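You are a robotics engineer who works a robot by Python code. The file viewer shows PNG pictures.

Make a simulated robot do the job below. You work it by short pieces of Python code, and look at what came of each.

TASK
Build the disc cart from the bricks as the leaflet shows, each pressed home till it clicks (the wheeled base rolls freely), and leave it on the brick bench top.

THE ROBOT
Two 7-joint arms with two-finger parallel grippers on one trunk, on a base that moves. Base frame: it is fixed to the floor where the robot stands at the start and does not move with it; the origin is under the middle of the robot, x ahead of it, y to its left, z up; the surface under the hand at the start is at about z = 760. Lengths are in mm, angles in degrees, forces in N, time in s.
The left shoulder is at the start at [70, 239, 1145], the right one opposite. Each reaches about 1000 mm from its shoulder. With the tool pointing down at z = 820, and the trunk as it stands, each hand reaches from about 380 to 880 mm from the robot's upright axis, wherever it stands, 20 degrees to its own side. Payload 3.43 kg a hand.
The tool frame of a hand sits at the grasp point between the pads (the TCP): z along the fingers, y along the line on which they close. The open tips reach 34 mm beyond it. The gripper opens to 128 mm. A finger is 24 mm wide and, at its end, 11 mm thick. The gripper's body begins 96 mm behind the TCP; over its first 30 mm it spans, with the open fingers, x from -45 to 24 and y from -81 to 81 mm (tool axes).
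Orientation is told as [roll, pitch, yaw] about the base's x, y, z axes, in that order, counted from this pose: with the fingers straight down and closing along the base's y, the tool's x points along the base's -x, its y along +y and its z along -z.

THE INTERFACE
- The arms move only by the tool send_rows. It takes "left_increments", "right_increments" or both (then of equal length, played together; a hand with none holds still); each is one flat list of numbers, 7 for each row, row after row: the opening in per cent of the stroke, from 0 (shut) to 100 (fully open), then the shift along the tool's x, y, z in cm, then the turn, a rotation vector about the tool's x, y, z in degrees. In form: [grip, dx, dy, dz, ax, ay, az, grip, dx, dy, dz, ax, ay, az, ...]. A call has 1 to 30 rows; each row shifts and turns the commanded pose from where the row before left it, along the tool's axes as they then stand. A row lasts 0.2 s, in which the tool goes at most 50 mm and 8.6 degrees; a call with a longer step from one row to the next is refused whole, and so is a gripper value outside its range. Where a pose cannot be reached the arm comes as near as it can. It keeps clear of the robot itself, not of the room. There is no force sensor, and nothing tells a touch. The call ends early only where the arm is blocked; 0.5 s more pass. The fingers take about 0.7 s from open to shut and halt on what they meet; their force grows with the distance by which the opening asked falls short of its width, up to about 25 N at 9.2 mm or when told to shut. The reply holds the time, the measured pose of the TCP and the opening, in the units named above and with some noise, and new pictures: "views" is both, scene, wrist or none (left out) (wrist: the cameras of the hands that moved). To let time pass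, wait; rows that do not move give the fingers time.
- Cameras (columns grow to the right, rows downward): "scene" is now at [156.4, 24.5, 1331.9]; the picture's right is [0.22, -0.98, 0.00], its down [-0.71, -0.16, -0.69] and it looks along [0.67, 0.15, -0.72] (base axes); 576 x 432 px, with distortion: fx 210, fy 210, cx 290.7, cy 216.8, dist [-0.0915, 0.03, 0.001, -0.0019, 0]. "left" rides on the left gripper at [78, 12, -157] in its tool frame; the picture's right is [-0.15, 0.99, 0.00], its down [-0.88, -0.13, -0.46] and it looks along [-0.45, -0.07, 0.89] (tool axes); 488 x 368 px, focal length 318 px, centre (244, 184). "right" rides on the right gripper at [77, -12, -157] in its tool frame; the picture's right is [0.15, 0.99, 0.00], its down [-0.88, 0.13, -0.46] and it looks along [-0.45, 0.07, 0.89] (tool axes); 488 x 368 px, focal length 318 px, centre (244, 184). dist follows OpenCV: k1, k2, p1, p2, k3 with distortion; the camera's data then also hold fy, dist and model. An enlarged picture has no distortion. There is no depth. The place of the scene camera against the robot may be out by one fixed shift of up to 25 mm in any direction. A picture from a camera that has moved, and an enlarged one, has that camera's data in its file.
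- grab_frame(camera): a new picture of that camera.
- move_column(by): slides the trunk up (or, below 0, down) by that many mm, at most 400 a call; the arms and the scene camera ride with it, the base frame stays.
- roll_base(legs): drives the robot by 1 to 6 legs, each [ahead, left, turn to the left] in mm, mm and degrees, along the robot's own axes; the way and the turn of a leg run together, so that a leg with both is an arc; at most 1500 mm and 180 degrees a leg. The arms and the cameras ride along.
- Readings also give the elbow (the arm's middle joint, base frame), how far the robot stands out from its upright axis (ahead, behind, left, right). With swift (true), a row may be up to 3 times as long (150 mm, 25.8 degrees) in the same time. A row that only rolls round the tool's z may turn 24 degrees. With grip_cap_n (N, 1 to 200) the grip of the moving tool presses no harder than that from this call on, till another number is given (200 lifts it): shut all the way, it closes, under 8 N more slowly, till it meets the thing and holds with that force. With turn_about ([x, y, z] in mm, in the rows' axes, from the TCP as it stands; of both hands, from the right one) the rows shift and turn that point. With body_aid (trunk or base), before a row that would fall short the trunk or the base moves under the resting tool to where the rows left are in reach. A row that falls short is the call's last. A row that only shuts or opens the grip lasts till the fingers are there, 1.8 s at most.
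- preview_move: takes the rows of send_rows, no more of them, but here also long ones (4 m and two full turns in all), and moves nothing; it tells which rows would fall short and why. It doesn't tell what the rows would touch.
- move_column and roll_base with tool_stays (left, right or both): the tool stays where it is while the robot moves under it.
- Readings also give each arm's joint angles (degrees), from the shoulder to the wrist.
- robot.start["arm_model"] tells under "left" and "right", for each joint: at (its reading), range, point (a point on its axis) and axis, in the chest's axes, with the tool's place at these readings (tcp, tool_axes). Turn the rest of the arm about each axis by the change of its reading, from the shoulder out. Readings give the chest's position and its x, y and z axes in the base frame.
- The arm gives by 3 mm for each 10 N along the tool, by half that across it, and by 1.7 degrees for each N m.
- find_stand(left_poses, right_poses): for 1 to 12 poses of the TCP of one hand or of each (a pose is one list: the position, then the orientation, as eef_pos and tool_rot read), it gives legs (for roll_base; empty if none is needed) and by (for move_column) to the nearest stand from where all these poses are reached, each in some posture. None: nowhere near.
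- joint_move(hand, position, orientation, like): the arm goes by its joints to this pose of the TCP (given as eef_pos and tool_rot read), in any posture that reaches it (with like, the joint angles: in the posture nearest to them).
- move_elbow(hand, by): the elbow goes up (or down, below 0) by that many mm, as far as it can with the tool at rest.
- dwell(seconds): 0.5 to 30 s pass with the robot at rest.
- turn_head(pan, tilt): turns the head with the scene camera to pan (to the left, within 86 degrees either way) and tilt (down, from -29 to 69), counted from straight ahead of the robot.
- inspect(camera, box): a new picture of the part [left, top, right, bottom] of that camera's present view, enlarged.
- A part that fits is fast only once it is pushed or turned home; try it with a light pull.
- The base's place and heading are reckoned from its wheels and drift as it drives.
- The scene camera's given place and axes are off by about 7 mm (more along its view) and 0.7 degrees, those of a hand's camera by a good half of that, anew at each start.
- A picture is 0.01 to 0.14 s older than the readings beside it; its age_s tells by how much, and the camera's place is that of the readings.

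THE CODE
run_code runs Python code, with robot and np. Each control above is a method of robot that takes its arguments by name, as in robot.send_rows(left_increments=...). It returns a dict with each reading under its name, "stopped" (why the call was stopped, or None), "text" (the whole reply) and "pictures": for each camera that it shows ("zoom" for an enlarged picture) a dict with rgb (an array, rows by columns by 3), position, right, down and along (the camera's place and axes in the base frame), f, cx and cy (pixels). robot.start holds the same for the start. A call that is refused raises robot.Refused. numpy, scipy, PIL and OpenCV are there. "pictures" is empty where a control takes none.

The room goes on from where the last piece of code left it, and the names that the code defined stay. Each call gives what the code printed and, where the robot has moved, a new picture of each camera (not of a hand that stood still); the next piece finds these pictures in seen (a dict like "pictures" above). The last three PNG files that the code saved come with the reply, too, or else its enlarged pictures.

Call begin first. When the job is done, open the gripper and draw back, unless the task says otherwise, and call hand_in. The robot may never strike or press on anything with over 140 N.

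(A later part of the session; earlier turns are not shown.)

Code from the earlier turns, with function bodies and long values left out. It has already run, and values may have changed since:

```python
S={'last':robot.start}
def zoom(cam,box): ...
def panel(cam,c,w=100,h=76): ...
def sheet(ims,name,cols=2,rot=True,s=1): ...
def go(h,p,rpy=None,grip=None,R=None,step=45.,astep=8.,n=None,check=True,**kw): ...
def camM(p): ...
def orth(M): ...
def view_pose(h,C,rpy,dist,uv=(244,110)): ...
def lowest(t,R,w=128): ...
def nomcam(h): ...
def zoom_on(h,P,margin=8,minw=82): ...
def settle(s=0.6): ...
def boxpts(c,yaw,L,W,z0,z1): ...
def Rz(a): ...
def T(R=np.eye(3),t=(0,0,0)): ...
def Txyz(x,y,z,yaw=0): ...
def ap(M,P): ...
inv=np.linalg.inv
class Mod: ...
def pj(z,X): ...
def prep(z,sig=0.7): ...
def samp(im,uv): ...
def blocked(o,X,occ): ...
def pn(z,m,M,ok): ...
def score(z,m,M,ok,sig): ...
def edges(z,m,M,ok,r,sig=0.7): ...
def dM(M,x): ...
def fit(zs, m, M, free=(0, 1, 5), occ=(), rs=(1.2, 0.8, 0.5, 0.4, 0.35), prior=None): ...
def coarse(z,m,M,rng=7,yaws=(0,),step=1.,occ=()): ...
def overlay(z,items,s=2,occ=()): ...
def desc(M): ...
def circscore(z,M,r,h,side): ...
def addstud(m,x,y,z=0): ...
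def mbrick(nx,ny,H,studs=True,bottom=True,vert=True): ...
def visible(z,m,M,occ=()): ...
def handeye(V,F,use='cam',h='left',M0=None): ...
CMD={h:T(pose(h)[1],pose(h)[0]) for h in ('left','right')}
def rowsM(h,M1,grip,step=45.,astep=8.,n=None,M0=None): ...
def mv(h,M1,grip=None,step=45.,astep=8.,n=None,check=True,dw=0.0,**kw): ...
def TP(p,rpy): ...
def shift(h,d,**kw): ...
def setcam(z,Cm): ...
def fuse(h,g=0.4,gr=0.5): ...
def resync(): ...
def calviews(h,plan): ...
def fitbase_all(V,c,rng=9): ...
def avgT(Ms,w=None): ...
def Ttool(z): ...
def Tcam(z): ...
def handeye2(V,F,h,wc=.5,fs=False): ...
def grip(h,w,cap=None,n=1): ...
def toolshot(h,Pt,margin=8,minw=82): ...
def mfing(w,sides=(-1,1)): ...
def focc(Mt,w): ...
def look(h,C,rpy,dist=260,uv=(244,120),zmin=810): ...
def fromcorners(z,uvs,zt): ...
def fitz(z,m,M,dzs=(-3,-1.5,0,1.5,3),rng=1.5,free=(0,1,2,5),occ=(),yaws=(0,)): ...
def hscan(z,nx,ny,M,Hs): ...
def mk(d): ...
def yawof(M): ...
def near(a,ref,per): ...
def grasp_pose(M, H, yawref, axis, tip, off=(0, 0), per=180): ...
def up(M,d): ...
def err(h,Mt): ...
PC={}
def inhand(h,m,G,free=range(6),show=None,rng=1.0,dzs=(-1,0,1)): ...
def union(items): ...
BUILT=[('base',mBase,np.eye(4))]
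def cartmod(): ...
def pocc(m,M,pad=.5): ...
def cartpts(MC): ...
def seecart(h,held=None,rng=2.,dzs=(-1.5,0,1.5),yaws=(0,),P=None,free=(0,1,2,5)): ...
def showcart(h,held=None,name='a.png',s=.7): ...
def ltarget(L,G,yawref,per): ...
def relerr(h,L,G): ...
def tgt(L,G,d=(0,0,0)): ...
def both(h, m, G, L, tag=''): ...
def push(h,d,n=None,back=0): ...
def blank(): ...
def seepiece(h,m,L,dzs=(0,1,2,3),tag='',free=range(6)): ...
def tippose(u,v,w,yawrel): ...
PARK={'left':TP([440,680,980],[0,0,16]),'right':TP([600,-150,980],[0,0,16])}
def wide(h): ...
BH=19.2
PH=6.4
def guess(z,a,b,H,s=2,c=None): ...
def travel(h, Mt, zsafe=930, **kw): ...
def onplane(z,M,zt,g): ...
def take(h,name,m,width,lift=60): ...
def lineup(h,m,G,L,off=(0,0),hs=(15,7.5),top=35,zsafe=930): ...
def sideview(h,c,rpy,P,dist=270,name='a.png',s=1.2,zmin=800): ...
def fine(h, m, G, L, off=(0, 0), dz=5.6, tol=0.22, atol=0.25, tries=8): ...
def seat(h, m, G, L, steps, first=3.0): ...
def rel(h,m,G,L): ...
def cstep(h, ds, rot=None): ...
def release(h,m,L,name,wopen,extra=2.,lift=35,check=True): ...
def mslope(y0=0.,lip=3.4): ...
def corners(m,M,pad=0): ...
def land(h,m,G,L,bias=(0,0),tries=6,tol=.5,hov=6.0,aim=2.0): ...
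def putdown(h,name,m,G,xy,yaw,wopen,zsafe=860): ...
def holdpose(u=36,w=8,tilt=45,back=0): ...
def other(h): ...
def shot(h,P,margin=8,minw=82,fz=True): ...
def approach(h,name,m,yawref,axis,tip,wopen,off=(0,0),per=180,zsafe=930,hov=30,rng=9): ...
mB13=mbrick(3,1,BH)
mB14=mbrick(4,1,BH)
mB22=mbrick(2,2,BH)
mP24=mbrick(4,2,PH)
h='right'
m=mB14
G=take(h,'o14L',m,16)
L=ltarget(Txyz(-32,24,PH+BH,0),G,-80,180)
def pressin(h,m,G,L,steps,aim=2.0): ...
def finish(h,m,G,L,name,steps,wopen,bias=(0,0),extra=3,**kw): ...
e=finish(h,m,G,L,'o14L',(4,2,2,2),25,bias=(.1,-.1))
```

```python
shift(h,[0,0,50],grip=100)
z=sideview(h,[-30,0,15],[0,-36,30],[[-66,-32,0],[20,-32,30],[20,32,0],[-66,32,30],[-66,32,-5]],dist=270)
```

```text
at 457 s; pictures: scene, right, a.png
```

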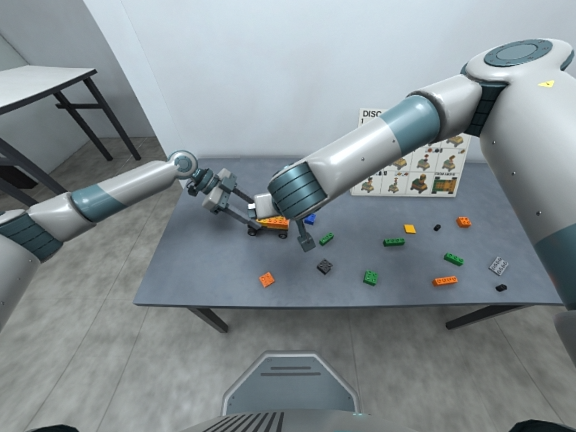

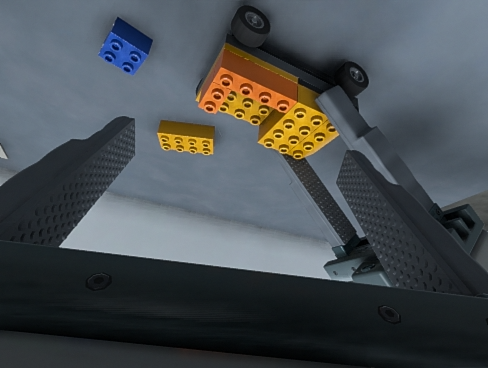

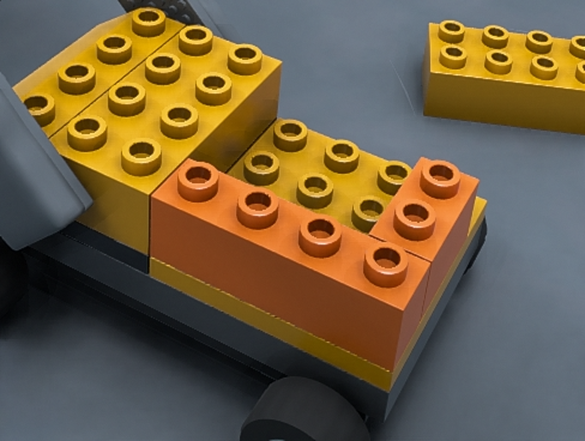

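```python
BUILT.append(('o14L',m,L));S['cart']=cartmod()
Mh=CMD[h].copy();Mh[:3,3]+=[0,-60,60];mv(h,Mh)
for k in ('o14R','g13R','o22','tile','grey','rndA','rndB'): PC[k][:2,3]+=[2.8,3]
M=approach(h,'o14R',m,-67,'y',6.2,34,off=(3,0))
G=take(h,'o14R',m,16)
L=ltarget(Txyz(-32,-24,PH+BH,0),G,-80,180)
lineup(h,m,G,L,off=(-1.5,-1.5),hs=(26,9),top=40)
```

```text
PREVIEW: right hand would fall short: row 4, 5 (row 4: joint 4 at its end (1 is at the shoulder); short by 21.0 mm and 5.0 degrees; another posture of the arm reaches the last pose; with body_aid the robot looks for a place from which the rows are in reach)
Traceback (most recent call last):
  File "code67", line 5, in <module>
    M=approach(h,'o14R',m,-67,'y',6.2,34,off=(3,0))
  File "code61", line 6, in approach
    travel(h,up(gp(M),H+hov),zsafe,grip=max(wopen,70)/1.28);settle();fuse(h)
    ~~~~~~^^^^^^^^^^^^^^^^^^^^^^^^^^^^^^^^^^^^^^^^^^^^^^^^^
  File "code36", line 18, in travel
    M1=Mt.copy();M1[2,3]=zs;mv(h,M1,**kw)
                            ~~^^^^^^^^^^^
  File "code16", line 12, in mv
    print('PREVIEW:',t); raise RuntimeError('unreachable')
                         ^^^^^^^^^^^^^^^^^^^^^^^^^^^^^^^^^
RuntimeError: unreachable
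at 458 s; pictures: scene, right
```

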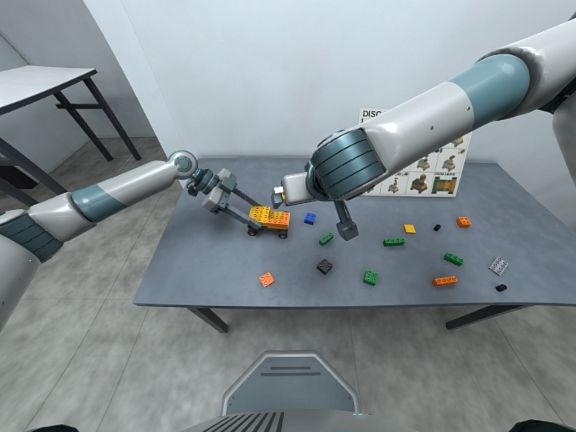

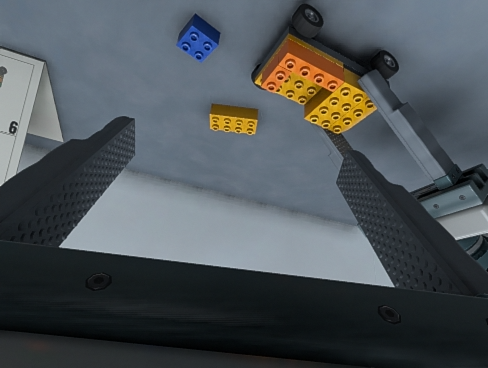

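```python
mv(h,TP([630,150,940],[0,0,-20]))
M=approach(h,'o14R',m,-67,'y',6.2,34,off=(3,0))
G=take(h,'o14R',m,16)
L=ltarget(Txyz(-32,-24,PH+BH,0),G,-80,180)
lineup(h,m,G,L,off=(-1.5,-1.5),hs=(26,9),top=40)
```

```text
hover [ 549.91 -171.51  779.7   111.96] 0.97 0.051 j [92.8, 85.7, -104.3, 135.3, -98.5, 81.5, -46.7]
near [ 549.48 -170.87  779.83  112.05] 0.98 0.051
at [ 549.7  -171.19  779.74  112.07] 0.97 0.048 err [-0.6  -0.42  0.13  0.02 -0.05 -0.11]
closed at 14.4
inhand [-3.49  0.43 20.97] [ -0.07   0.24 179.86] good 0.97 0.036 4dof [-3.44  0.42 20.82] w 14.4
inhand [-3.48  0.37 21.01] [  -0.21   -0.01 -180.  ] good 0.98 0.04 4dof [-3.52  0.38 21.13] w 14.3
cart [605.23 368.79 793.46 100.24] 0.76 0.12 [-0.08 -1.14 37.74  0.1   0.13  0.03]
cart [604.52 369.92 792.87 100.24] 0.77 0.118 [-1.97 -1.27 26.08  0.08  0.08  0.01]
cart [604.57 369.95 793.31 100.27] 0.79 0.099 [-2.15 -1.08  8.65 -0.16  0.05  0.  ]
at 482 s; pictures: scene, right, a.png
```

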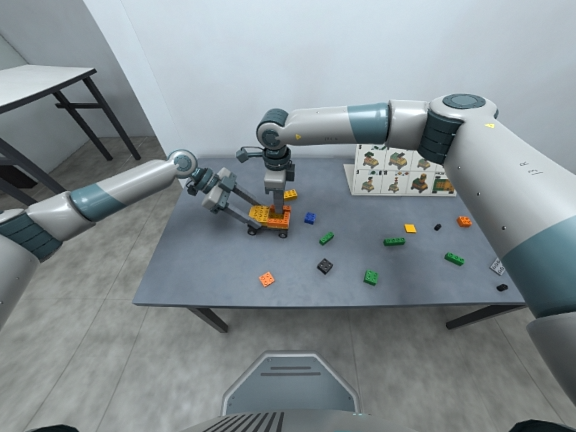

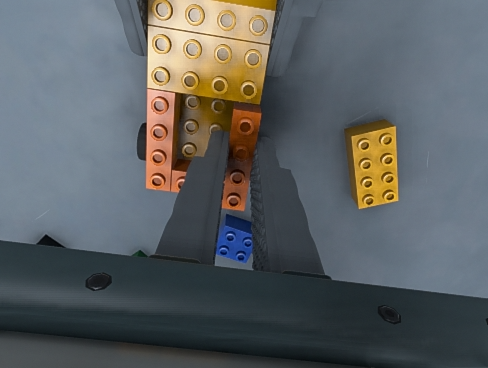

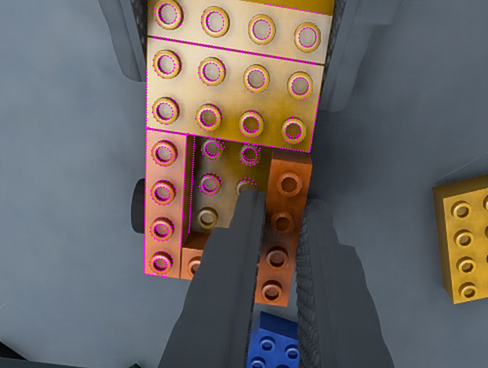

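```python
e=finish(h,m,G,L,'o14R',(4,2,2,2),25,bias=(.1,.1))
```

```text
hover [ 0.25 -0.17  6.41 -0.21  0.06  0.  ] 0.76
landed [ 0.17 -0.02  3.36 -0.26  0.05  0.05] 0.78
aim -2.0 [ 0.17  0.01  2.68 -0.29  0.08 -0.  ] 0.77 slip [ 0.16 -0.02 -0.46] 0.81
aim -4.0 [ 0.18 -0.02  0.18 -0.29  0.06 -0.02] 0.78 slip [ 0.13  0.01 -0.39] 0.78
released piece [ 0.48 -0.04  1.09 -0.79 -0.47 -0.03] 0.95 cart [605.8  369.62 792.74 100.27] 0.73 tip [-28.41 -23.43  47.98]
NOT HOME?
at 493 s; pictures: scene, right, a.png
```

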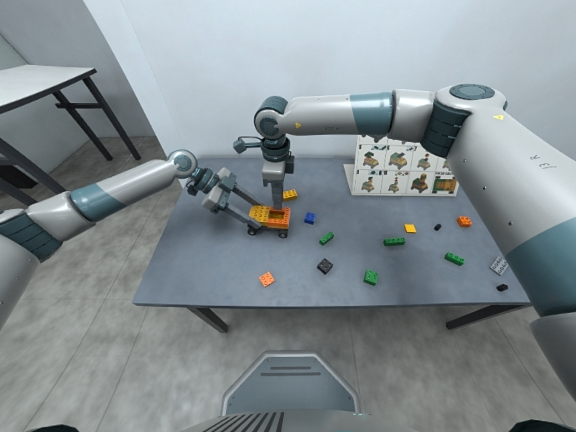

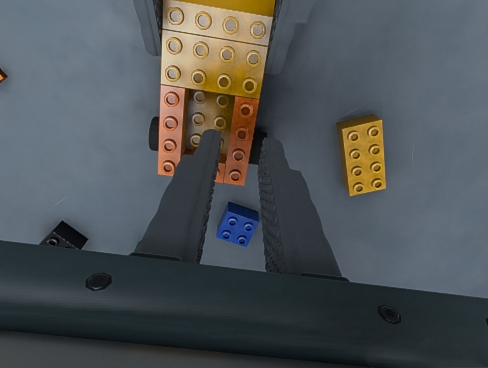

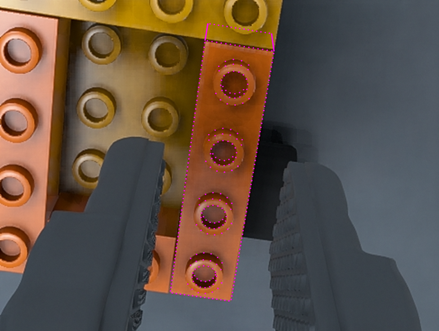

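```python
shift(h,[0,-40,70],grip=100)
mv(h,TP([620,230,930],[0,0,10]))
z=sideview(h,[-50,0,15],[0,-38,85],[[-66,-32,0],[0,-32,30],[0,32,0],[-66,32,30],[-66,32,-5],[-66,-32,-5]],dist=285)
```

```text
at 501 s; pictures: scene, right, a.png
```

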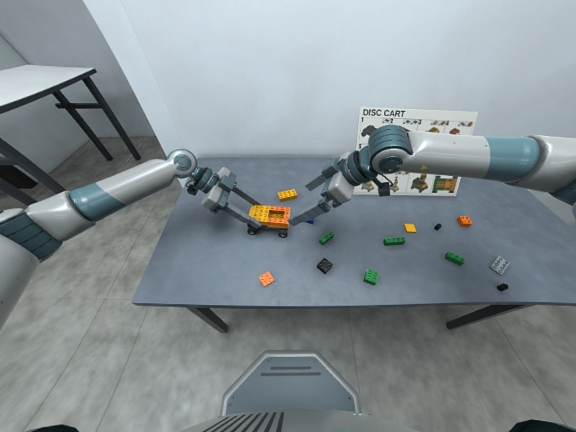

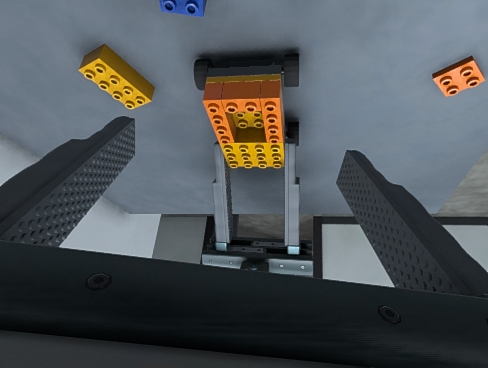

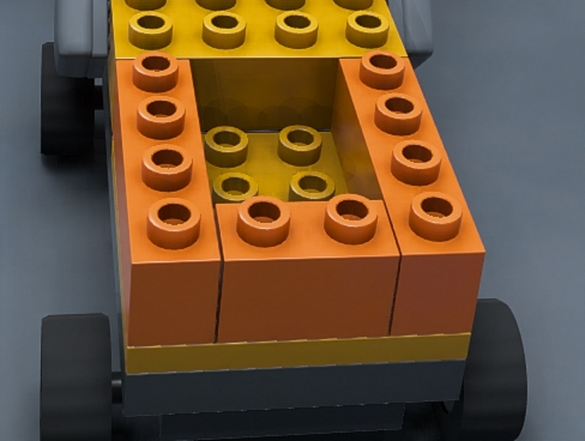

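```python
BUILT.append(('o14R',m,L));S['cart']=cartmod()
mv(h,TP([630,150,940],[0,0,10]))
M=approach(h,'g14',m,-69,'y',6.2,34)
G=take(h,'g14',m,16)
L=ltarget(Txyz(-56,0,PH+2*BH,90),G,10,180)
lineup(h,m,G,L,hs=(18,9))
```

```text
hover [646.44 -30.05 779.95 110.03] 0.91 0.065 j [88.2, 60.5, -98.0, 120.5, -96.0, 81.8, -34.4]
near [645.91 -29.34 780.12 109.93] 0.95 0.064
at [646.51 -28.83 779.91 110.19] 0.94 0.073 err [ 0.52  0.63 -0.31  0.02 -0.13 -0.39]
closed at 14.7
inhand [ 0.01  0.38 20.68] [  -0.35   -0.46 -179.39] good 0.92 0.059 4dof [-0.15  0.4  21.14] w 14.7
inhand [ 0.02  0.38 20.65] [  -0.06   -0.46 -179.57] good 0.92 0.063 4dof [ 0.03  0.39 20.63] w 14.7
cart [604.88 369.48 792.65 100.25] 0.83 0.08 [-0.43 -0.33 35.2   0.12  0.05  0.02]
cart [604.78 369.84 793.28 100.24] 0.81 0.08 [-0.46 -0.02 17.77 -0.1   0.04  0.05]
cart [604.58 369.27 793.06 100.24] 0.82 0.086 [ 0.68 -0.05  9.09 -0.11  0.04  0.06]
at 525 s; pictures: scene, right, a.png
```

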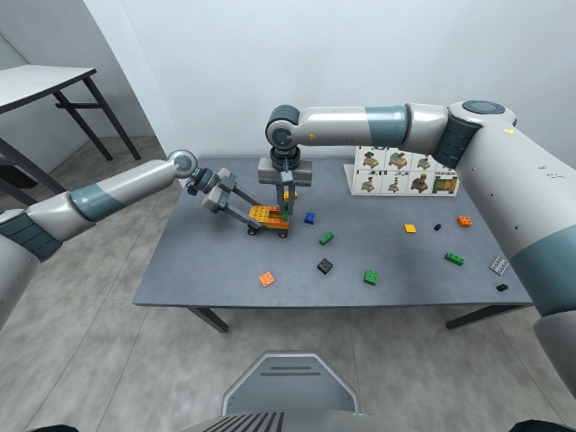

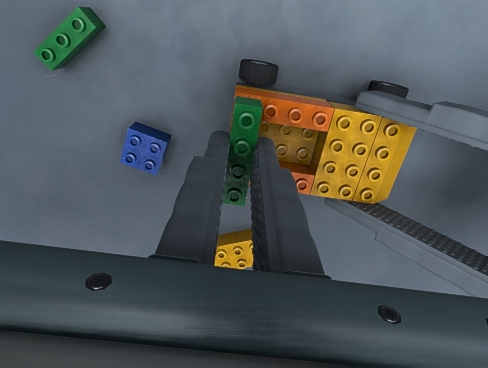

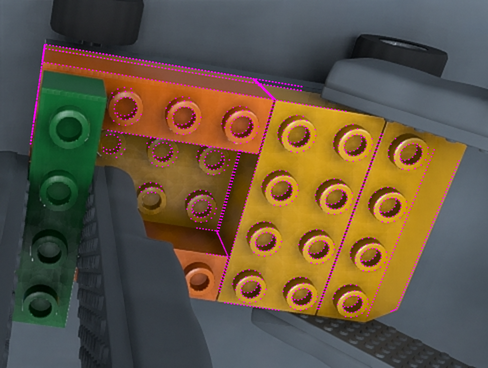

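```python
e=finish(h,m,G,L,'g14',(4,2,2,2),27)
```

```text
hover [ 0.38 -0.02  6.5  -0.15  0.06  0.07] 0.81
landed [-0.77 -0.2   3.99 -0.1   0.05  0.07] 0.81
 up [ 0.02 -0.18  6.8  -0.15  0.07  0.07]
 hover [-0.29 -0.11  6.12 -0.17  0.05  0.09] 0.8
landed [-0.06 -0.1   3.34 -0.18  0.01 -0.05] 0.81
aim -2.0 [-0.04 -0.09  2.39 -0.27 -0.03 -0.14] 0.81 slip [-0.    0.04  0.08] 0.92
aim -4.0 [ 0.01 -0.1   0.31 -0.29 -0.02 -0.14] 0.81 slip [-0.03  0.05  0.12] 0.94
released piece [-0.   -0.09 -0.16 -0.45  0.    0.13] 0.95 cart [604.72 369.33 792.56 100.34] 0.84 tip [-57.1    0.07  66.56]
BUILT ['base', 'yplate', 'kplate', 'y24', 'slope', 'o12', 'o14L', 'o14R', 'g14']
at 539 s; pictures: scene, right, a.png
```

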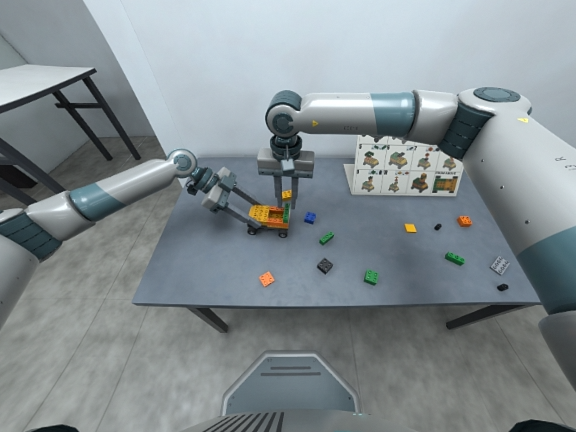

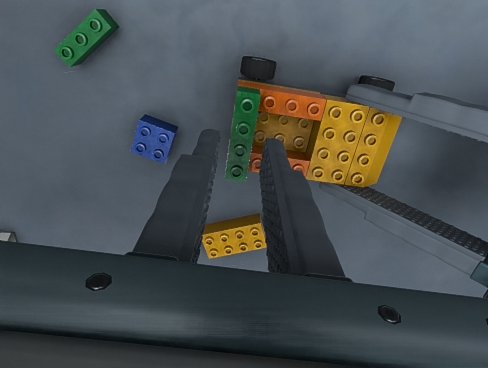

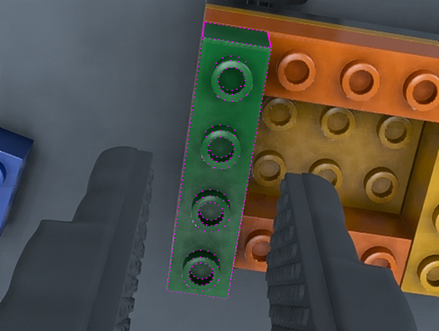

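```python
m=mB13
M=approach(h,'g13L',m,-35,'y',6.2,34)
G=take(h,'g13L',m,16)
L=ltarget(Txyz(-24,24,PH+2*BH,0),G,-80,180)
lineup(h,m,G,L,off=(1.5,0),hs=(26,9),top=40)
```

```text
hover [598.24 179.66 779.55 145.66] 0.9 0.069 j [88.5, 32.1, -97.4, 115.8, -94.9, 83.1, -45.0]
near [598.56 180.41 779.95 145.83] 0.91 0.059
at [598.68 180.26 780.02 145.62] 0.94 0.058 err [ 0.15 -0.41  0.11  0.07 -0.    0.24]
closed at 14.5
inhand [ 0.49  0.42 21.3 ] [  -0.29   -0.01 -179.61] good 0.97 0.051 4dof [ 0.49  0.42 21.28] w 14.6
inhand [ 0.39  0.41 21.57] [  -0.37   -0.01 -179.75] good 0.96 0.054 4dof [ 0.39  0.41 21.57] w 14.5
cart [604.42 370.25 793.29 100.18] 0.72 0.126 [ 1.07 -0.11 39.38 -0.16  0.01  0.34]
cart [604.6  369.57 793.25 100.28] 0.73 0.116 [ 2.12 -0.18 26.23 -0.02  0.07 -0.15]
cart [604.7  369.51 793.17 100.32] 0.7 0.126 [ 0.98 -0.02  9.24 -0.03  0.09 -0.13]
at 559 s; pictures: scene, right, a.png
```

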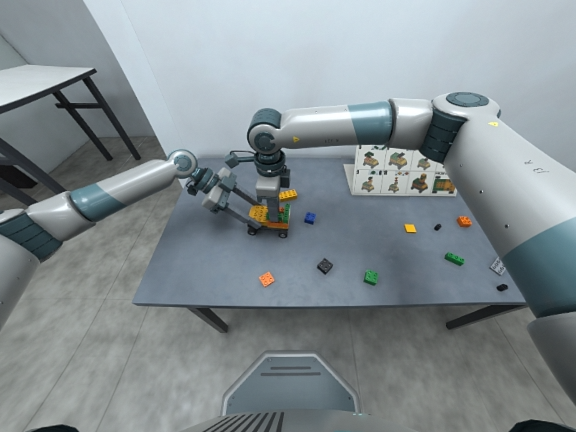

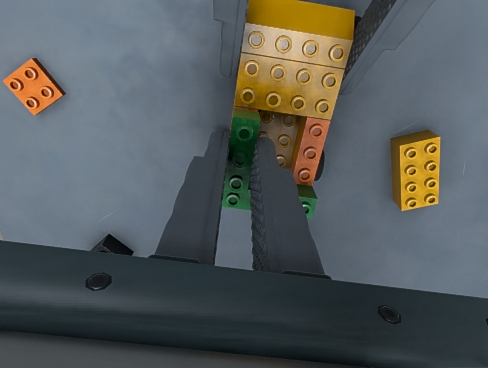

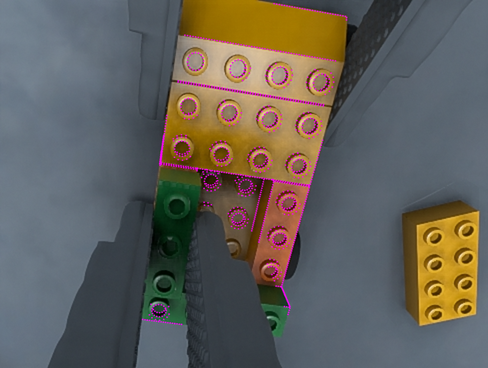

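```python
e=finish(h,m,G,L,'g13L',(3,2,2,2),25,bias=(-.1,0))
```

```text
hover [ 1.09  0.09  5.64 -0.06  0.09 -0.16] 0.7
 again [-0.04 -0.11  6.66 -0.05  0.14 -0.17]
landed [-0.14  0.15  2.68 -0.1   0.13 -0.15] 0.71
aim -1.0 [-0.14  0.11  2.24 -0.1   0.12 -0.16] 0.71 slip [ 0.17 -0.01 -0.51] 0.95
aim -3.0 [-0.15  0.11 -0.   -0.08  0.11 -0.16] 0.73 slip [ 0.29 -0.01 -0.77] 0.93
released piece [ 0.09  0.14  0.07 -0.53  0.16 -0.06] 0.97 cart [605.13 369.09 792.83 100.34] 0.72 tip [-24.35  25.44  66.92]
BUILT ['base', 'yplate', 'kplate', 'y24', 'slope', 'o12', 'o14L', 'o14R', 'g14', 'g13L']
at 570 s; pictures: scene, right, a.png
```

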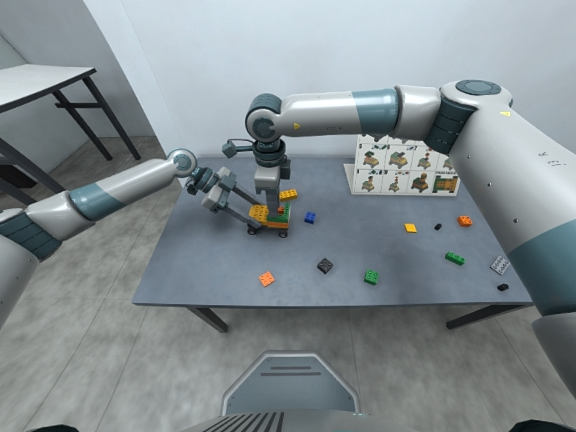

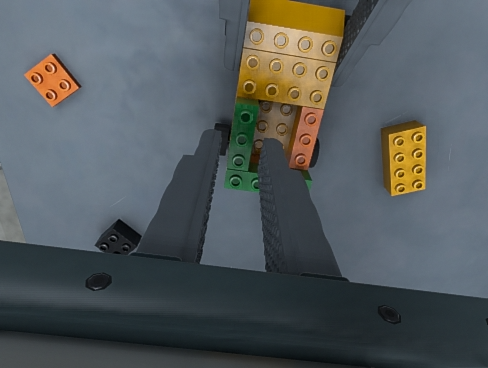

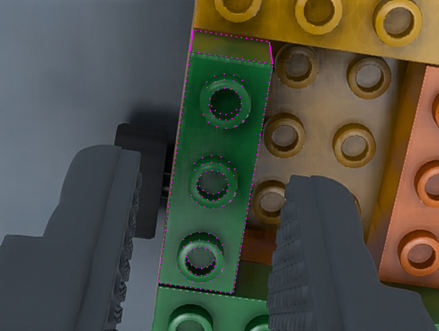

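```python
M=approach(h,'g13R',m,-108,'y',6.2,34)
G=take(h,'g13R',m,16)
L=ltarget(Txyz(-24,-24,PH+2*BH,0),G,-80,180)
lineup(h,m,G,L,off=(1.5,0),hs=(26,9),top=40)
```

```text
hover [ 632.29 -211.77  780.13   72.61] 0.96 0.053 j [86.5, 83.4, -96.0, 118.1, -94.5, 81.6, -20.6]
near [ 632.34 -212.19  780.03   72.75] 0.97 0.054
at [ 632.95 -211.87  779.98   72.88] 0.97 0.054 err [ 0.75  0.75  0.12  0.08 -0.08 -0.27]
closed at 14.3
inhand [-0.22  0.43 20.76] [ -0.35  -0.31 179.77] good 0.96 0.05 4dof [-0.23  0.44 20.82] w 14.3
inhand [-0.29  0.46 20.94] [ -0.39  -0.25 179.86] good 0.96 0.053 4dof [-0.28  0.45 20.91] w 14.3
cart [604.81 369.14 792.62 100.13] 0.62 0.154 [ 1.44  1.63 41.36  0.23 -0.02  0.35]
cart [604.77 369.26 793.31 100.22] 0.62 0.154 [ 1.11  0.28 25.07 -0.11 -0.01 -0.12]
cart [604.16 370.07 792.86 100.29] 0.6 0.151 [ 0.94 -0.55  8.93 -0.09 -0.01 -0.16]
at 593 s; pictures: scene, right, a.png
```

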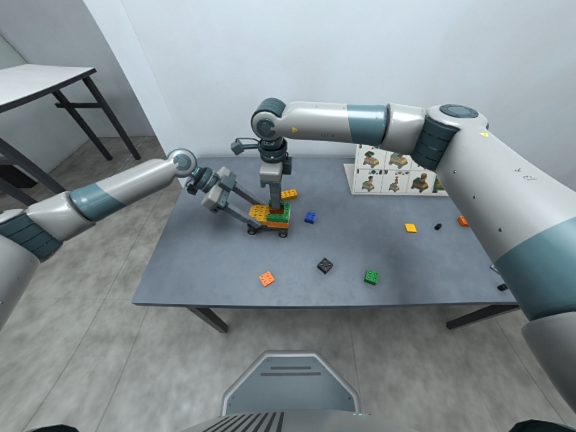

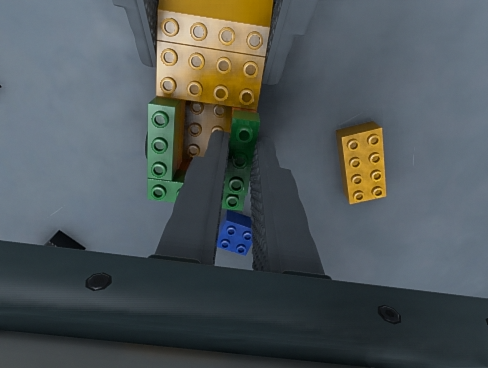

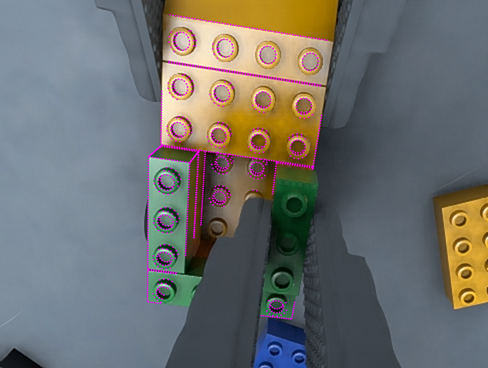

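```python
e=finish(h,m,G,L,'g13R',(3,2,2,2),25,bias=(-.1,0))
```

```text
hover [ 0.7   0.51  5.74 -0.15 -0.01 -0.15] 0.63
 again [ 0.56  0.45  6.77 -0.19  0.01 -0.12]
landed [-0.21 -0.76  3.53 -0.19 -0.01 -0.13] 0.59
 up [-0.54  0.1   6.97 -0.22 -0.02 -0.14]
 hover [ 0.39  0.22  5.84 -0.22 -0.01 -0.17] 0.6
landed [-0.12  0.02  2.67 -0.2   0.06 -0.21] 0.63
aim -1.0 [-0.12 -0.04  2.16 -0.19  0.05 -0.2 ] 0.62 slip [ 0.23 -0.03 -0.51] 0.88
aim -3.0 [-0.14  0.03 -0.14 -0.21  0.02 -0.29] 0.6 slip [ 0.39 -0.09 -0.87] 0.86
released piece [ 0.33  0.03  0.59  0.03 -0.35 -0.35] 0.93 cart [604.55 369.37 792.73 100.26] 0.59 tip [-24.35 -23.93  66.89]
BUILT ['base', 'yplate', 'kplate', 'y24', 'slope', 'o12', 'o14L', 'o14R', 'g14', 'g13L', 'g13R']
at 608 s; pictures: scene, right, a.png
```

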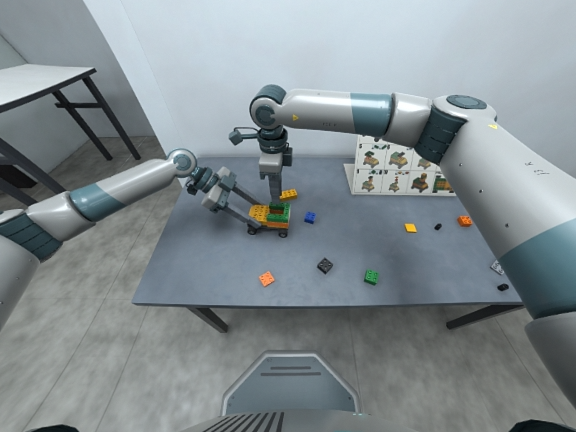

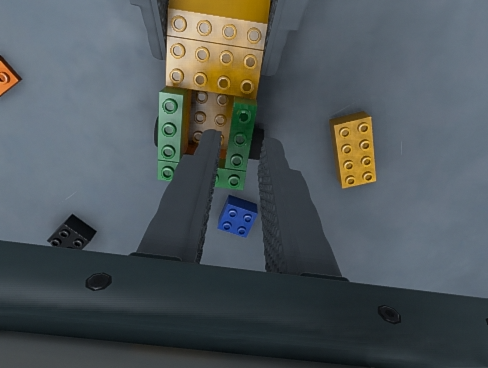

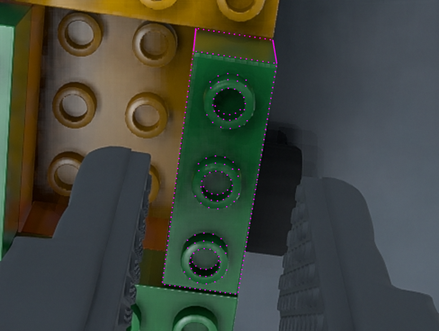

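```python
mv(h,TP([620,150,950],[0,0,-40]),grip=100)
grip('left',84,cap=200);push('left',-90,n=5);settle();resync();mv('left',TP([500,560,960],[0,0,-40]),grip=100)
z=sideview('left',[-20,0,25],[0,-36,-20],[[-66,-32,0],[30,-32,30],[30,32,0],[-66,32,50],[-66,32,-5],[-66,-32,50]],dist=285,s=1.1)
```

```text
at 618 s; pictures: scene, right, left, a.png
```

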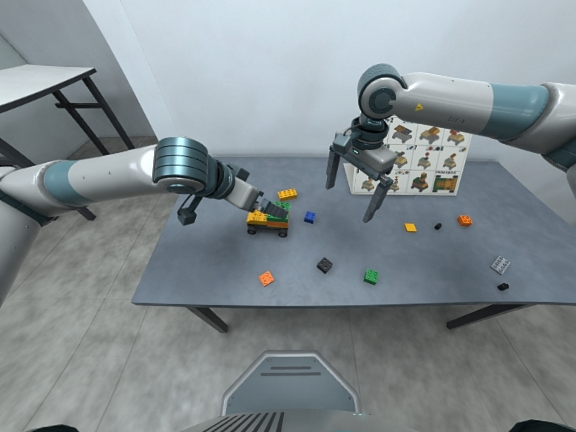

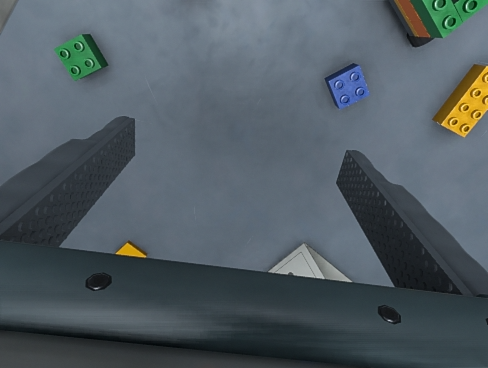

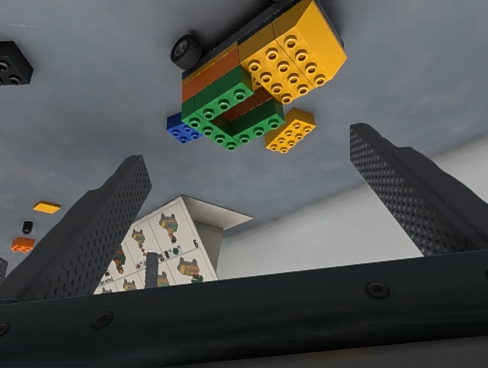

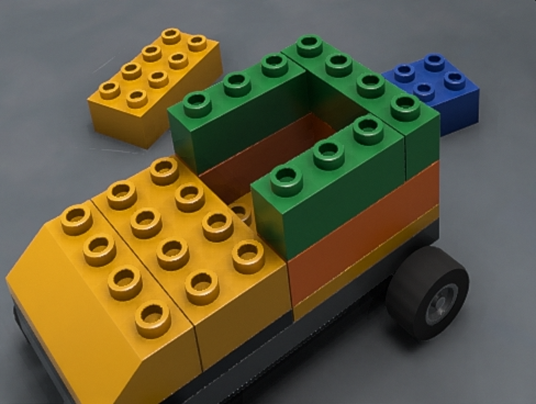

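```python
z,i=seecart('left',rng=6,yaws=(-1,0,1));print(desc(S['MC']),i['good'])
shift('left',[-20,40,70]);mv('left',PARK['left'])
m=mP24
M=approach(h,'grey',m,-129,'x',1.0,80)
G=take(h,'grey',m,64)
L=ltarget(Txyz(16,0,2*PH+BH,90),G,-80,180)
lineup(h,m,G,L,off=(1.8,0),hs=(26,9),top=42)
```

```text
[603.77 369.38 792.58   0.     0.   100.17] 0.53
hover [ 651.5  -352.09  768.02  141.68] 0.97 0.03 j [75.2, 91.5, -88.5, 102.7, -92.6, 77.0, -23.1]
near [ 651.69 -353.18  767.54  141.75] 0.98 0.037
at [ 651.19 -352.16  767.43  141.67] 0.98 0.038 err [ 0.46 -1.01 -0.92  0.01 -0.07  0.18]
closed at 62.9
inhand [ 0.16  0.39 27.7 ] [-0.23  0.08 90.23] good 0.96 0.041 4dof [ 0.19  0.39 27.64] w 62.9
inhand [ 0.16  0.4  27.73] [-0.28  0.02 90.25] good 0.89 0.037 4dof [ 0.16  0.4  27.72] w 62.9
cart [604.46 368.   792.74 100.2 ] 0.62 0.136 [ 4.38 -0.02 41.58  0.   -0.    0.08]
cart [604.79 369.   792.99 100.15] 0.6 0.144 [ 1.38  0.69 26.43  0.01  0.04  0.09]
cart [605.09 368.78 792.76 100.19] 0.58 0.147 [ 2.35  0.44  8.83  0.03 -0.02  0.04]
at 644 s; pictures: scene, right, left, a.png
```

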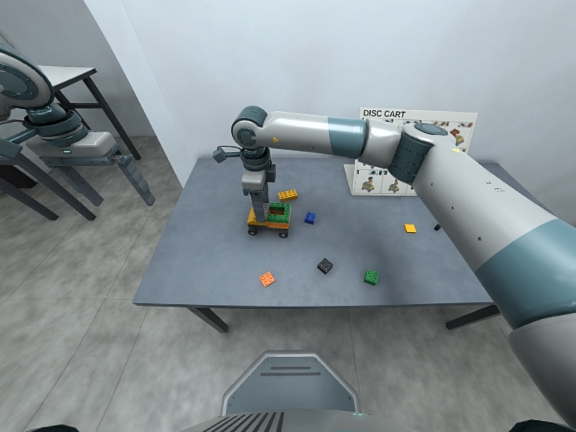

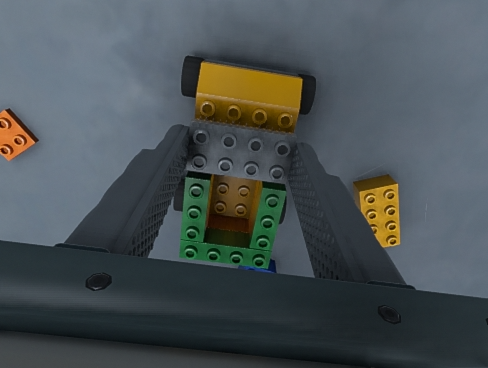

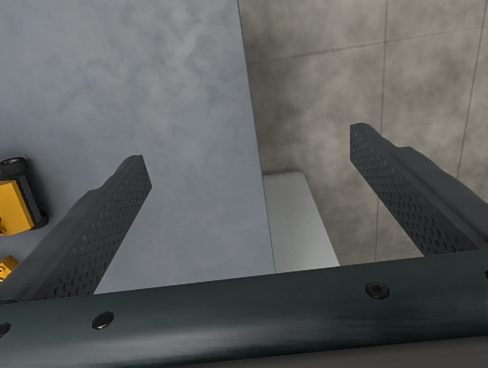

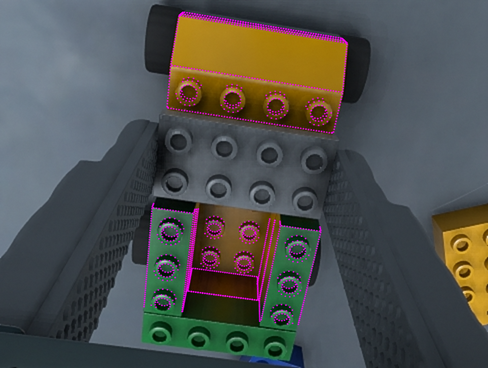

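```python
e=finish(h,m,G,L,'grey',(5,3,2,2,1.5),76,bias=(-.1,0),extra=1.5)
```

```text
hover [-0.13 -0.47  5.83  0.03  0.    0.06] 0.57
landed [-0.18 -0.08  3.23 -0.02  0.01  0.01] 0.58
aim -3.0 [-0.17 -0.06  2.87 -0.12 -0.01  0.01] 0.58 slip [0.04 0.01 0.01] 0.93
aim -6.0 [-0.14 -0.07  2.68 -0.17 -0.06  0.02] 0.57 slip [ 0.05  0.   -0.02] 0.91
aim -8.0 [-0.17 -0.07  2.43 -0.17 -0.13  0.04] 0.58 slip [ 0.06 -0.   -0.05] 0.9
aim -10.0 [-0.18 -0.05 -0.28 -0.16 -0.12  0.05] 0.54 slip [ 0.11 -0.01 -0.16] 0.93
released piece [-0.17 -0.1  -0.35 -0.45 -0.26  0.2 ] 0.95 cart [604.99 366.69 793.08 100.19] 0.6 tip [16.89  0.29 59.83]
BUILT ['base', 'yplate', 'kplate', 'y24', 'slope', 'o12', 'o14L', 'o14R', 'g14', 'g13L', 'g13R', 'grey']
at 656 s; pictures: scene, right, a.png
```

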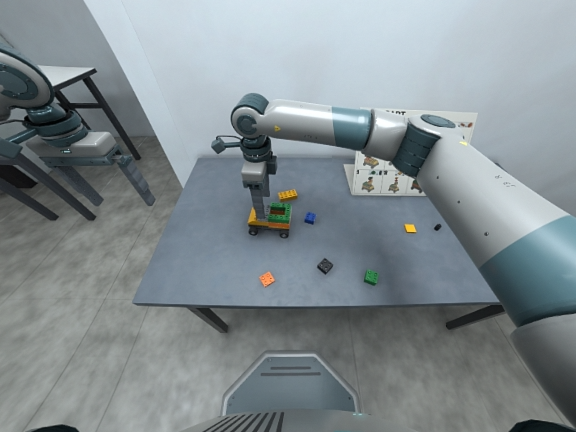

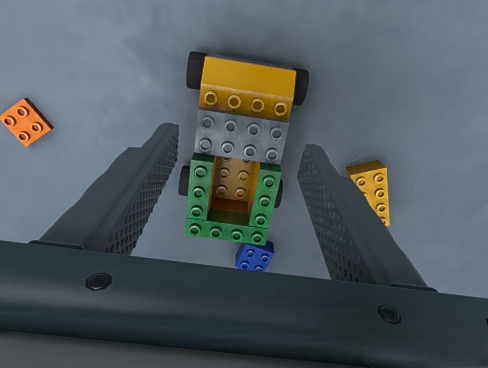

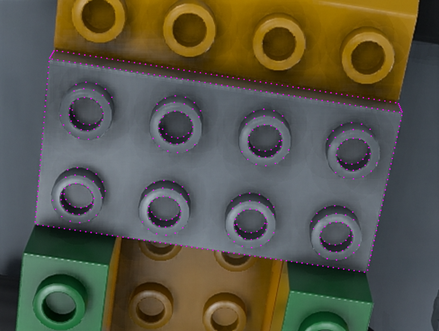

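```python
m=mB22
M=approach(h,'k22',m,-35,'y',6.2,48,per=90,zsafe=940)
G=take(h,'k22',m,32)
L=ltarget(Txyz(16,0,2*PH+2*BH,0),G,-80,90)
lineup(h,m,G,L,off=(1,0),hs=(22,9),top=38,zsafe=940)
```

```text
hover [505.57 168.69 779.06 151.14] 0.9 0.055 j [77.4, 31.1, -87.7, 130.9, -101.2, 94.0, -34.3]
near [505.95 168.07 779.34 151.08] 0.95 0.044
at [505.6  168.12 779.48 151.08] 0.93 0.051 err [ 0.16 -0.04 -0.24  0.01 -0.07  0.04]
closed at 30.5
inhand [ 0.95  0.44 21.03] [  -0.11   -0.16 -179.93] good 0.92 0.049 4dof [ 0.98  0.44 20.99] w 30.5
inhand [ 1.    0.45 20.89] [  -0.16   -0.13 -179.95] good 0.91 0.039 4dof [ 0.99  0.45 20.9 ] w 30.5
cart [604.79 366.25 792.95 100.18] 0.57 0.153 [ 1.65 -1.64 38.69 -0.11  0.09  0.05]
cart [604.98 366.37 792.94 100.15] 0.58 0.151 [ 1.18  0.67 21.73  0.04 -0.16  0.06]
cart [605.29 366.08 793.26 100.13] 0.55 0.159 [ 1.15  0.53  8.67  0.05 -0.14  0.06]
at 676 s; pictures: scene, right, a.png
```

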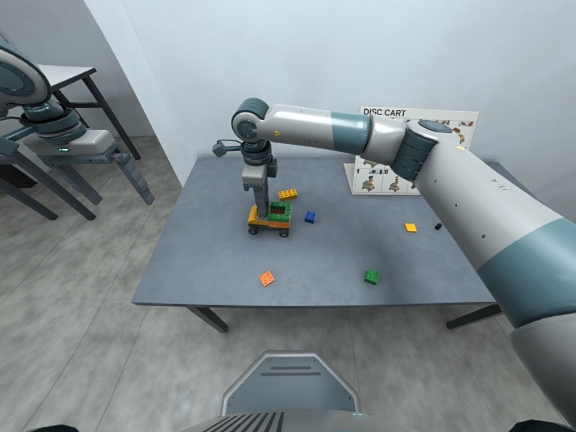

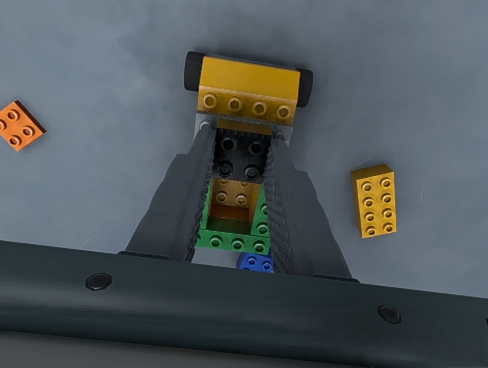

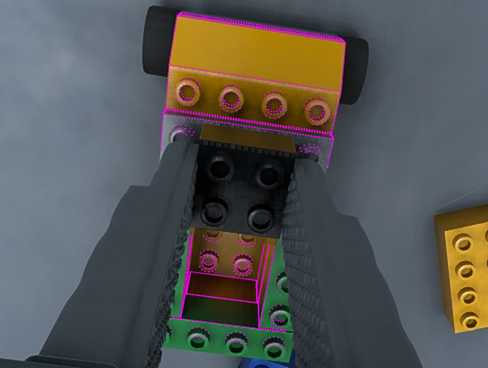

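```python
e=finish(h,m,G,L,'k22',(4,2,2,2),42)
```

```text
hover [-0.16 -0.49  5.67  0.08 -0.21  0.03] 0.54
landed [-0.41 -0.09  2.95  0.09 -0.23 -0.37] 0.53
aim -2.0 [-0.41 -0.07  2.3   0.09 -0.25 -0.34] 0.53 slip [ 0.28 -0.06 -0.7 ] 0.88
aim -4.0 [-0.4  -0.09  2.1   0.08 -0.27 -0.32] 0.54 slip [ 0.02  0.03 -0.16] 0.88
aim -6.0 [-0.42 -0.08 -0.32  0.05 -0.31 -0.29] 0.52 slip [-0.07  0.02  0.02] 0.9
released piece [-0.14  0.01  0.05 -0.31  0.06 -0.25] 0.95 cart [604.44 365.43 792.38 100.05] 0.56 tip [14.33  0.03 73.73]
BUILT ['base', 'yplate', 'kplate', 'y24', 'slope', 'o12', 'o14L', 'o14R', 'g14', 'g13L', 'g13R', 'grey', 'k22']
at 687 s; pictures: scene, right, a.png
```

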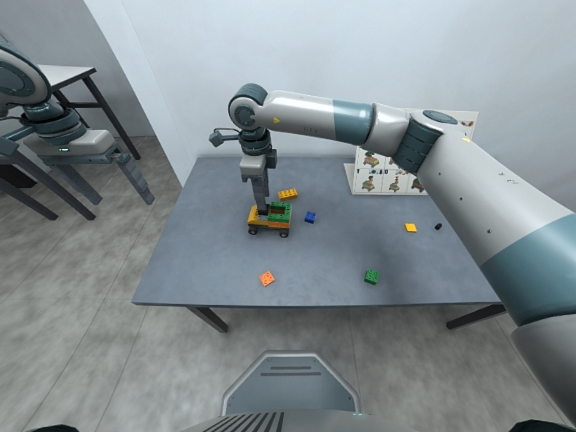

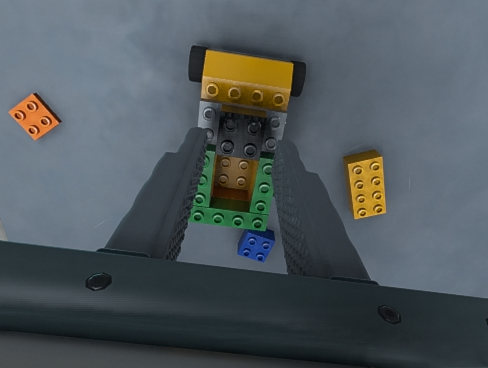

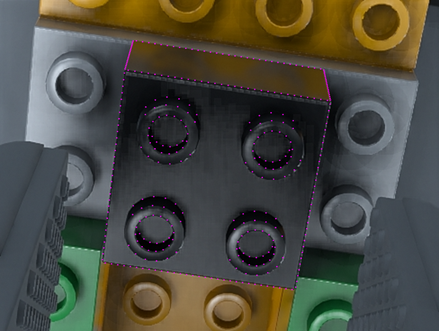

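```python
M=approach(h,'o22',m,-72,'y',6.2,48,per=90,zsafe=950)
G=take(h,'o22',m,32)
L=ltarget(Txyz(16,0,2*PH+3*BH,0),G,-80,90)
lineup(h,m,G,L,hs=(20,9),top=35,zsafe=950)
```

```text
hover [ 799.75 -279.13  780.73  103.05] 1.0 0.04 j [76.4, 69.3, -79.1, 79.0, -94.0, 86.9, -82.7]
near [ 800.8  -278.76  780.81  103.07] 0.99 0.036
at [ 800.25 -278.32  780.37  103.07] 0.99 0.035 err [ 0.42 -0.19 -0.38 -0.07  0.01 -0.05]
closed at 30.6
inhand [ 0.69  0.36 20.27] [  0.1    0.17 179.99] good 0.99 0.034 4dof [ 0.69  0.36 20.26] w 30.6
inhand [ 0.67  0.36 20.36] [   0.02    0.01 -179.98] good 0.99 0.037 4dof [ 0.68  0.36 20.33] w 30.6
cart [604.79 366.77 793.68 100.02] 0.56 0.169 [-1.36  1.06 32.81  0.04  0.13  0.2 ]
cart [604.79 366.08 793.49  99.94] 0.5 0.182 [ 0.8   0.36 19.92  0.03  0.12  0.21]
cart [604.86 365.48 793.71 100.07] 0.55 0.168 [ 0.56 -0.42  8.21 -0.08 -0.08 -0.18]
at 712 s; pictures: scene, right, a.png
```

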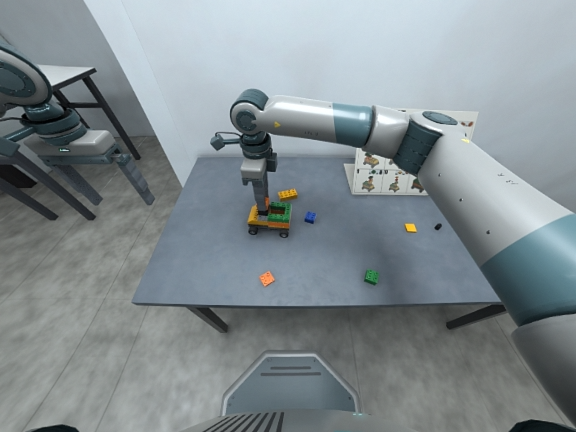

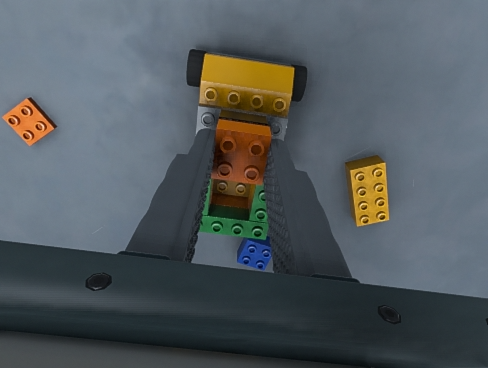

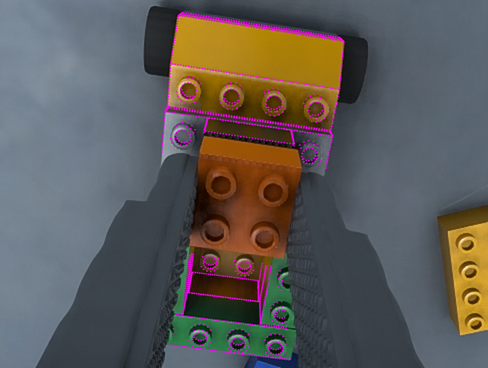

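```python
e=finish(h,m,G,L,'o22',(4,2,2,2),42)
```

```text
hover [-0.86  0.15  6.25 -0.09 -0.14 -0.18] 0.52
 again [ 0.05  0.19  7.31 -0.11 -0.17 -0.17]
landed [-0.28  0.05  3.19 -0.1  -0.17 -0.22] 0.54
aim -2.0 [-0.3   0.08  2.56 -0.16 -0.22 -0.2 ] 0.55 slip [ 0.03  0.01 -0.11] 0.89
aim -4.0 [-0.26  0.08  0.75 -0.17 -0.24 -0.2 ] 0.55 slip [ 0.17  0.   -0.36] 0.86
released piece [-0.06  0.09  0.51 -0.17 -0.15 -0.27] 0.92 cart [604.91 365.9  793.07 100.15] 0.56 tip [14.7   0.01 91.96]
BUILT ['base', 'yplate', 'kplate', 'y24', 'slope', 'o12', 'o14L', 'o14R', 'g14', 'g13L', 'g13R', 'grey', 'k22', 'o22']
at 722 s; pictures: scene, right, a.png
```

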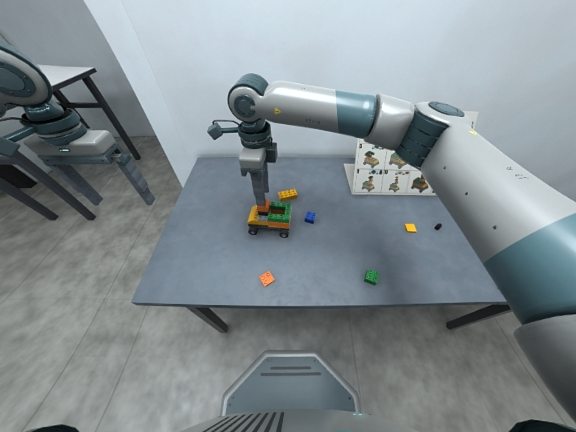

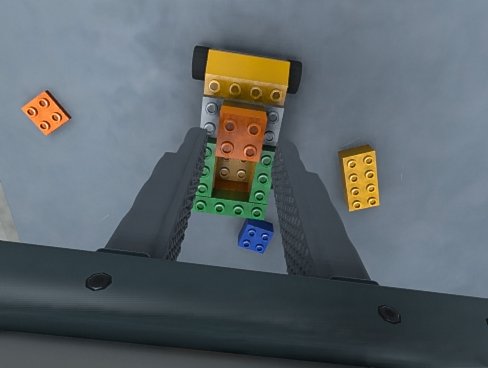

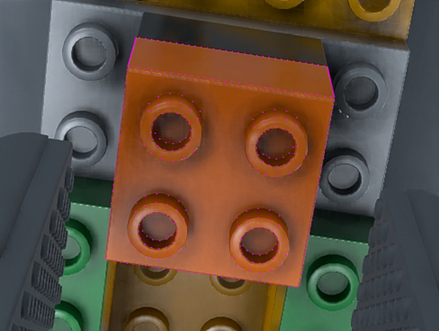

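```python
mv(h,up(CMD[h],40));mv(h,TP([620,100,970],[0,0,-30]),grip=100)
def audit(hh,z):
    MC=coarse(z,S['cart'],S['MC'],rng=5,yaws=(-1,0,1));MC,i=fitz(z,S['cart'],MC);MC,i=fit(z,S['cart'],MC,free=range(6),rs=(.5,.4));print('cart',desc(MC),i['good'],i['med'])
    oc=[(MC,lo+.3,hi-.3) for lo,hi in S['cart'].boxes]
    for n,mm,LL in BUILT[1:]:
        try:
            ok=visible(z,mm,MC@LL,oc+z['occ'])
            dzs=np.arange(-1.5,3.6,.1);sc=[score(z,mm,MC@up(LL,d),ok,.7) for d in dzs];print(n,round(dzs[int(np.argmax(sc))],1),end='; ')
        except Exception as ex: print(n,'-',end='; ')
    print();S['MC']=Txyz(*MC[:3,3],yawof(MC))
mv('left',TP([500,520,980],[0,-20,-10]))
z=sideview('left',[0,0,40],[0,-42,-15],[[-66,-32,0],[66,-32,30],[66,32,0],[-66,32,50],[-66,32,-5],[16,-16,80]],dist=300,s=1.2)
audit('left',z)
```

```text
PREVIEW: left hand would fall short: row 4 (row 4: joint 4 at its end (1 is at the shoulder); short by 6.0 mm and 1.0 degrees; the last pose is in reach with the trunk moved by 50.0 mm; with body_aid the robot looks for a place from which the rows are in reach)
Traceback (most recent call last):
  File "code84", line 13, in <module>
    z=sideview('left',[0,0,40],[0,-42,-15],[[-66,-32,0],[66,-32,30],[66,32,0],[-66,32,50],[-66,32,-5],[16,-16,80]],dist=300,s=1.2)
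  File "code42", line 4, in sideview
    look(h,ap(S['MC'],c),rpy,dist,uv=(244,100),zmin=zmin)
    ~~~~^^^^^^^^^^^^^^^^^^^^^^^^^^^^^^^^^^^^^^^^^^^^^^^^^
  File "code22", line 25, in look
    mv(h,TP(t,rpy),dw=.6);fuse(h,.3,.3)
    ~~^^^^^^^^^^^^^^^^^^^
  File "code16", line 12, in mv
    print('PREVIEW:',t); raise RuntimeError('unreachable')
                         ^^^^^^^^^^^^^^^^^^^^^^^^^^^^^^^^^
RuntimeError: unreachable
at 726 s; pictures: scene, right, left
```

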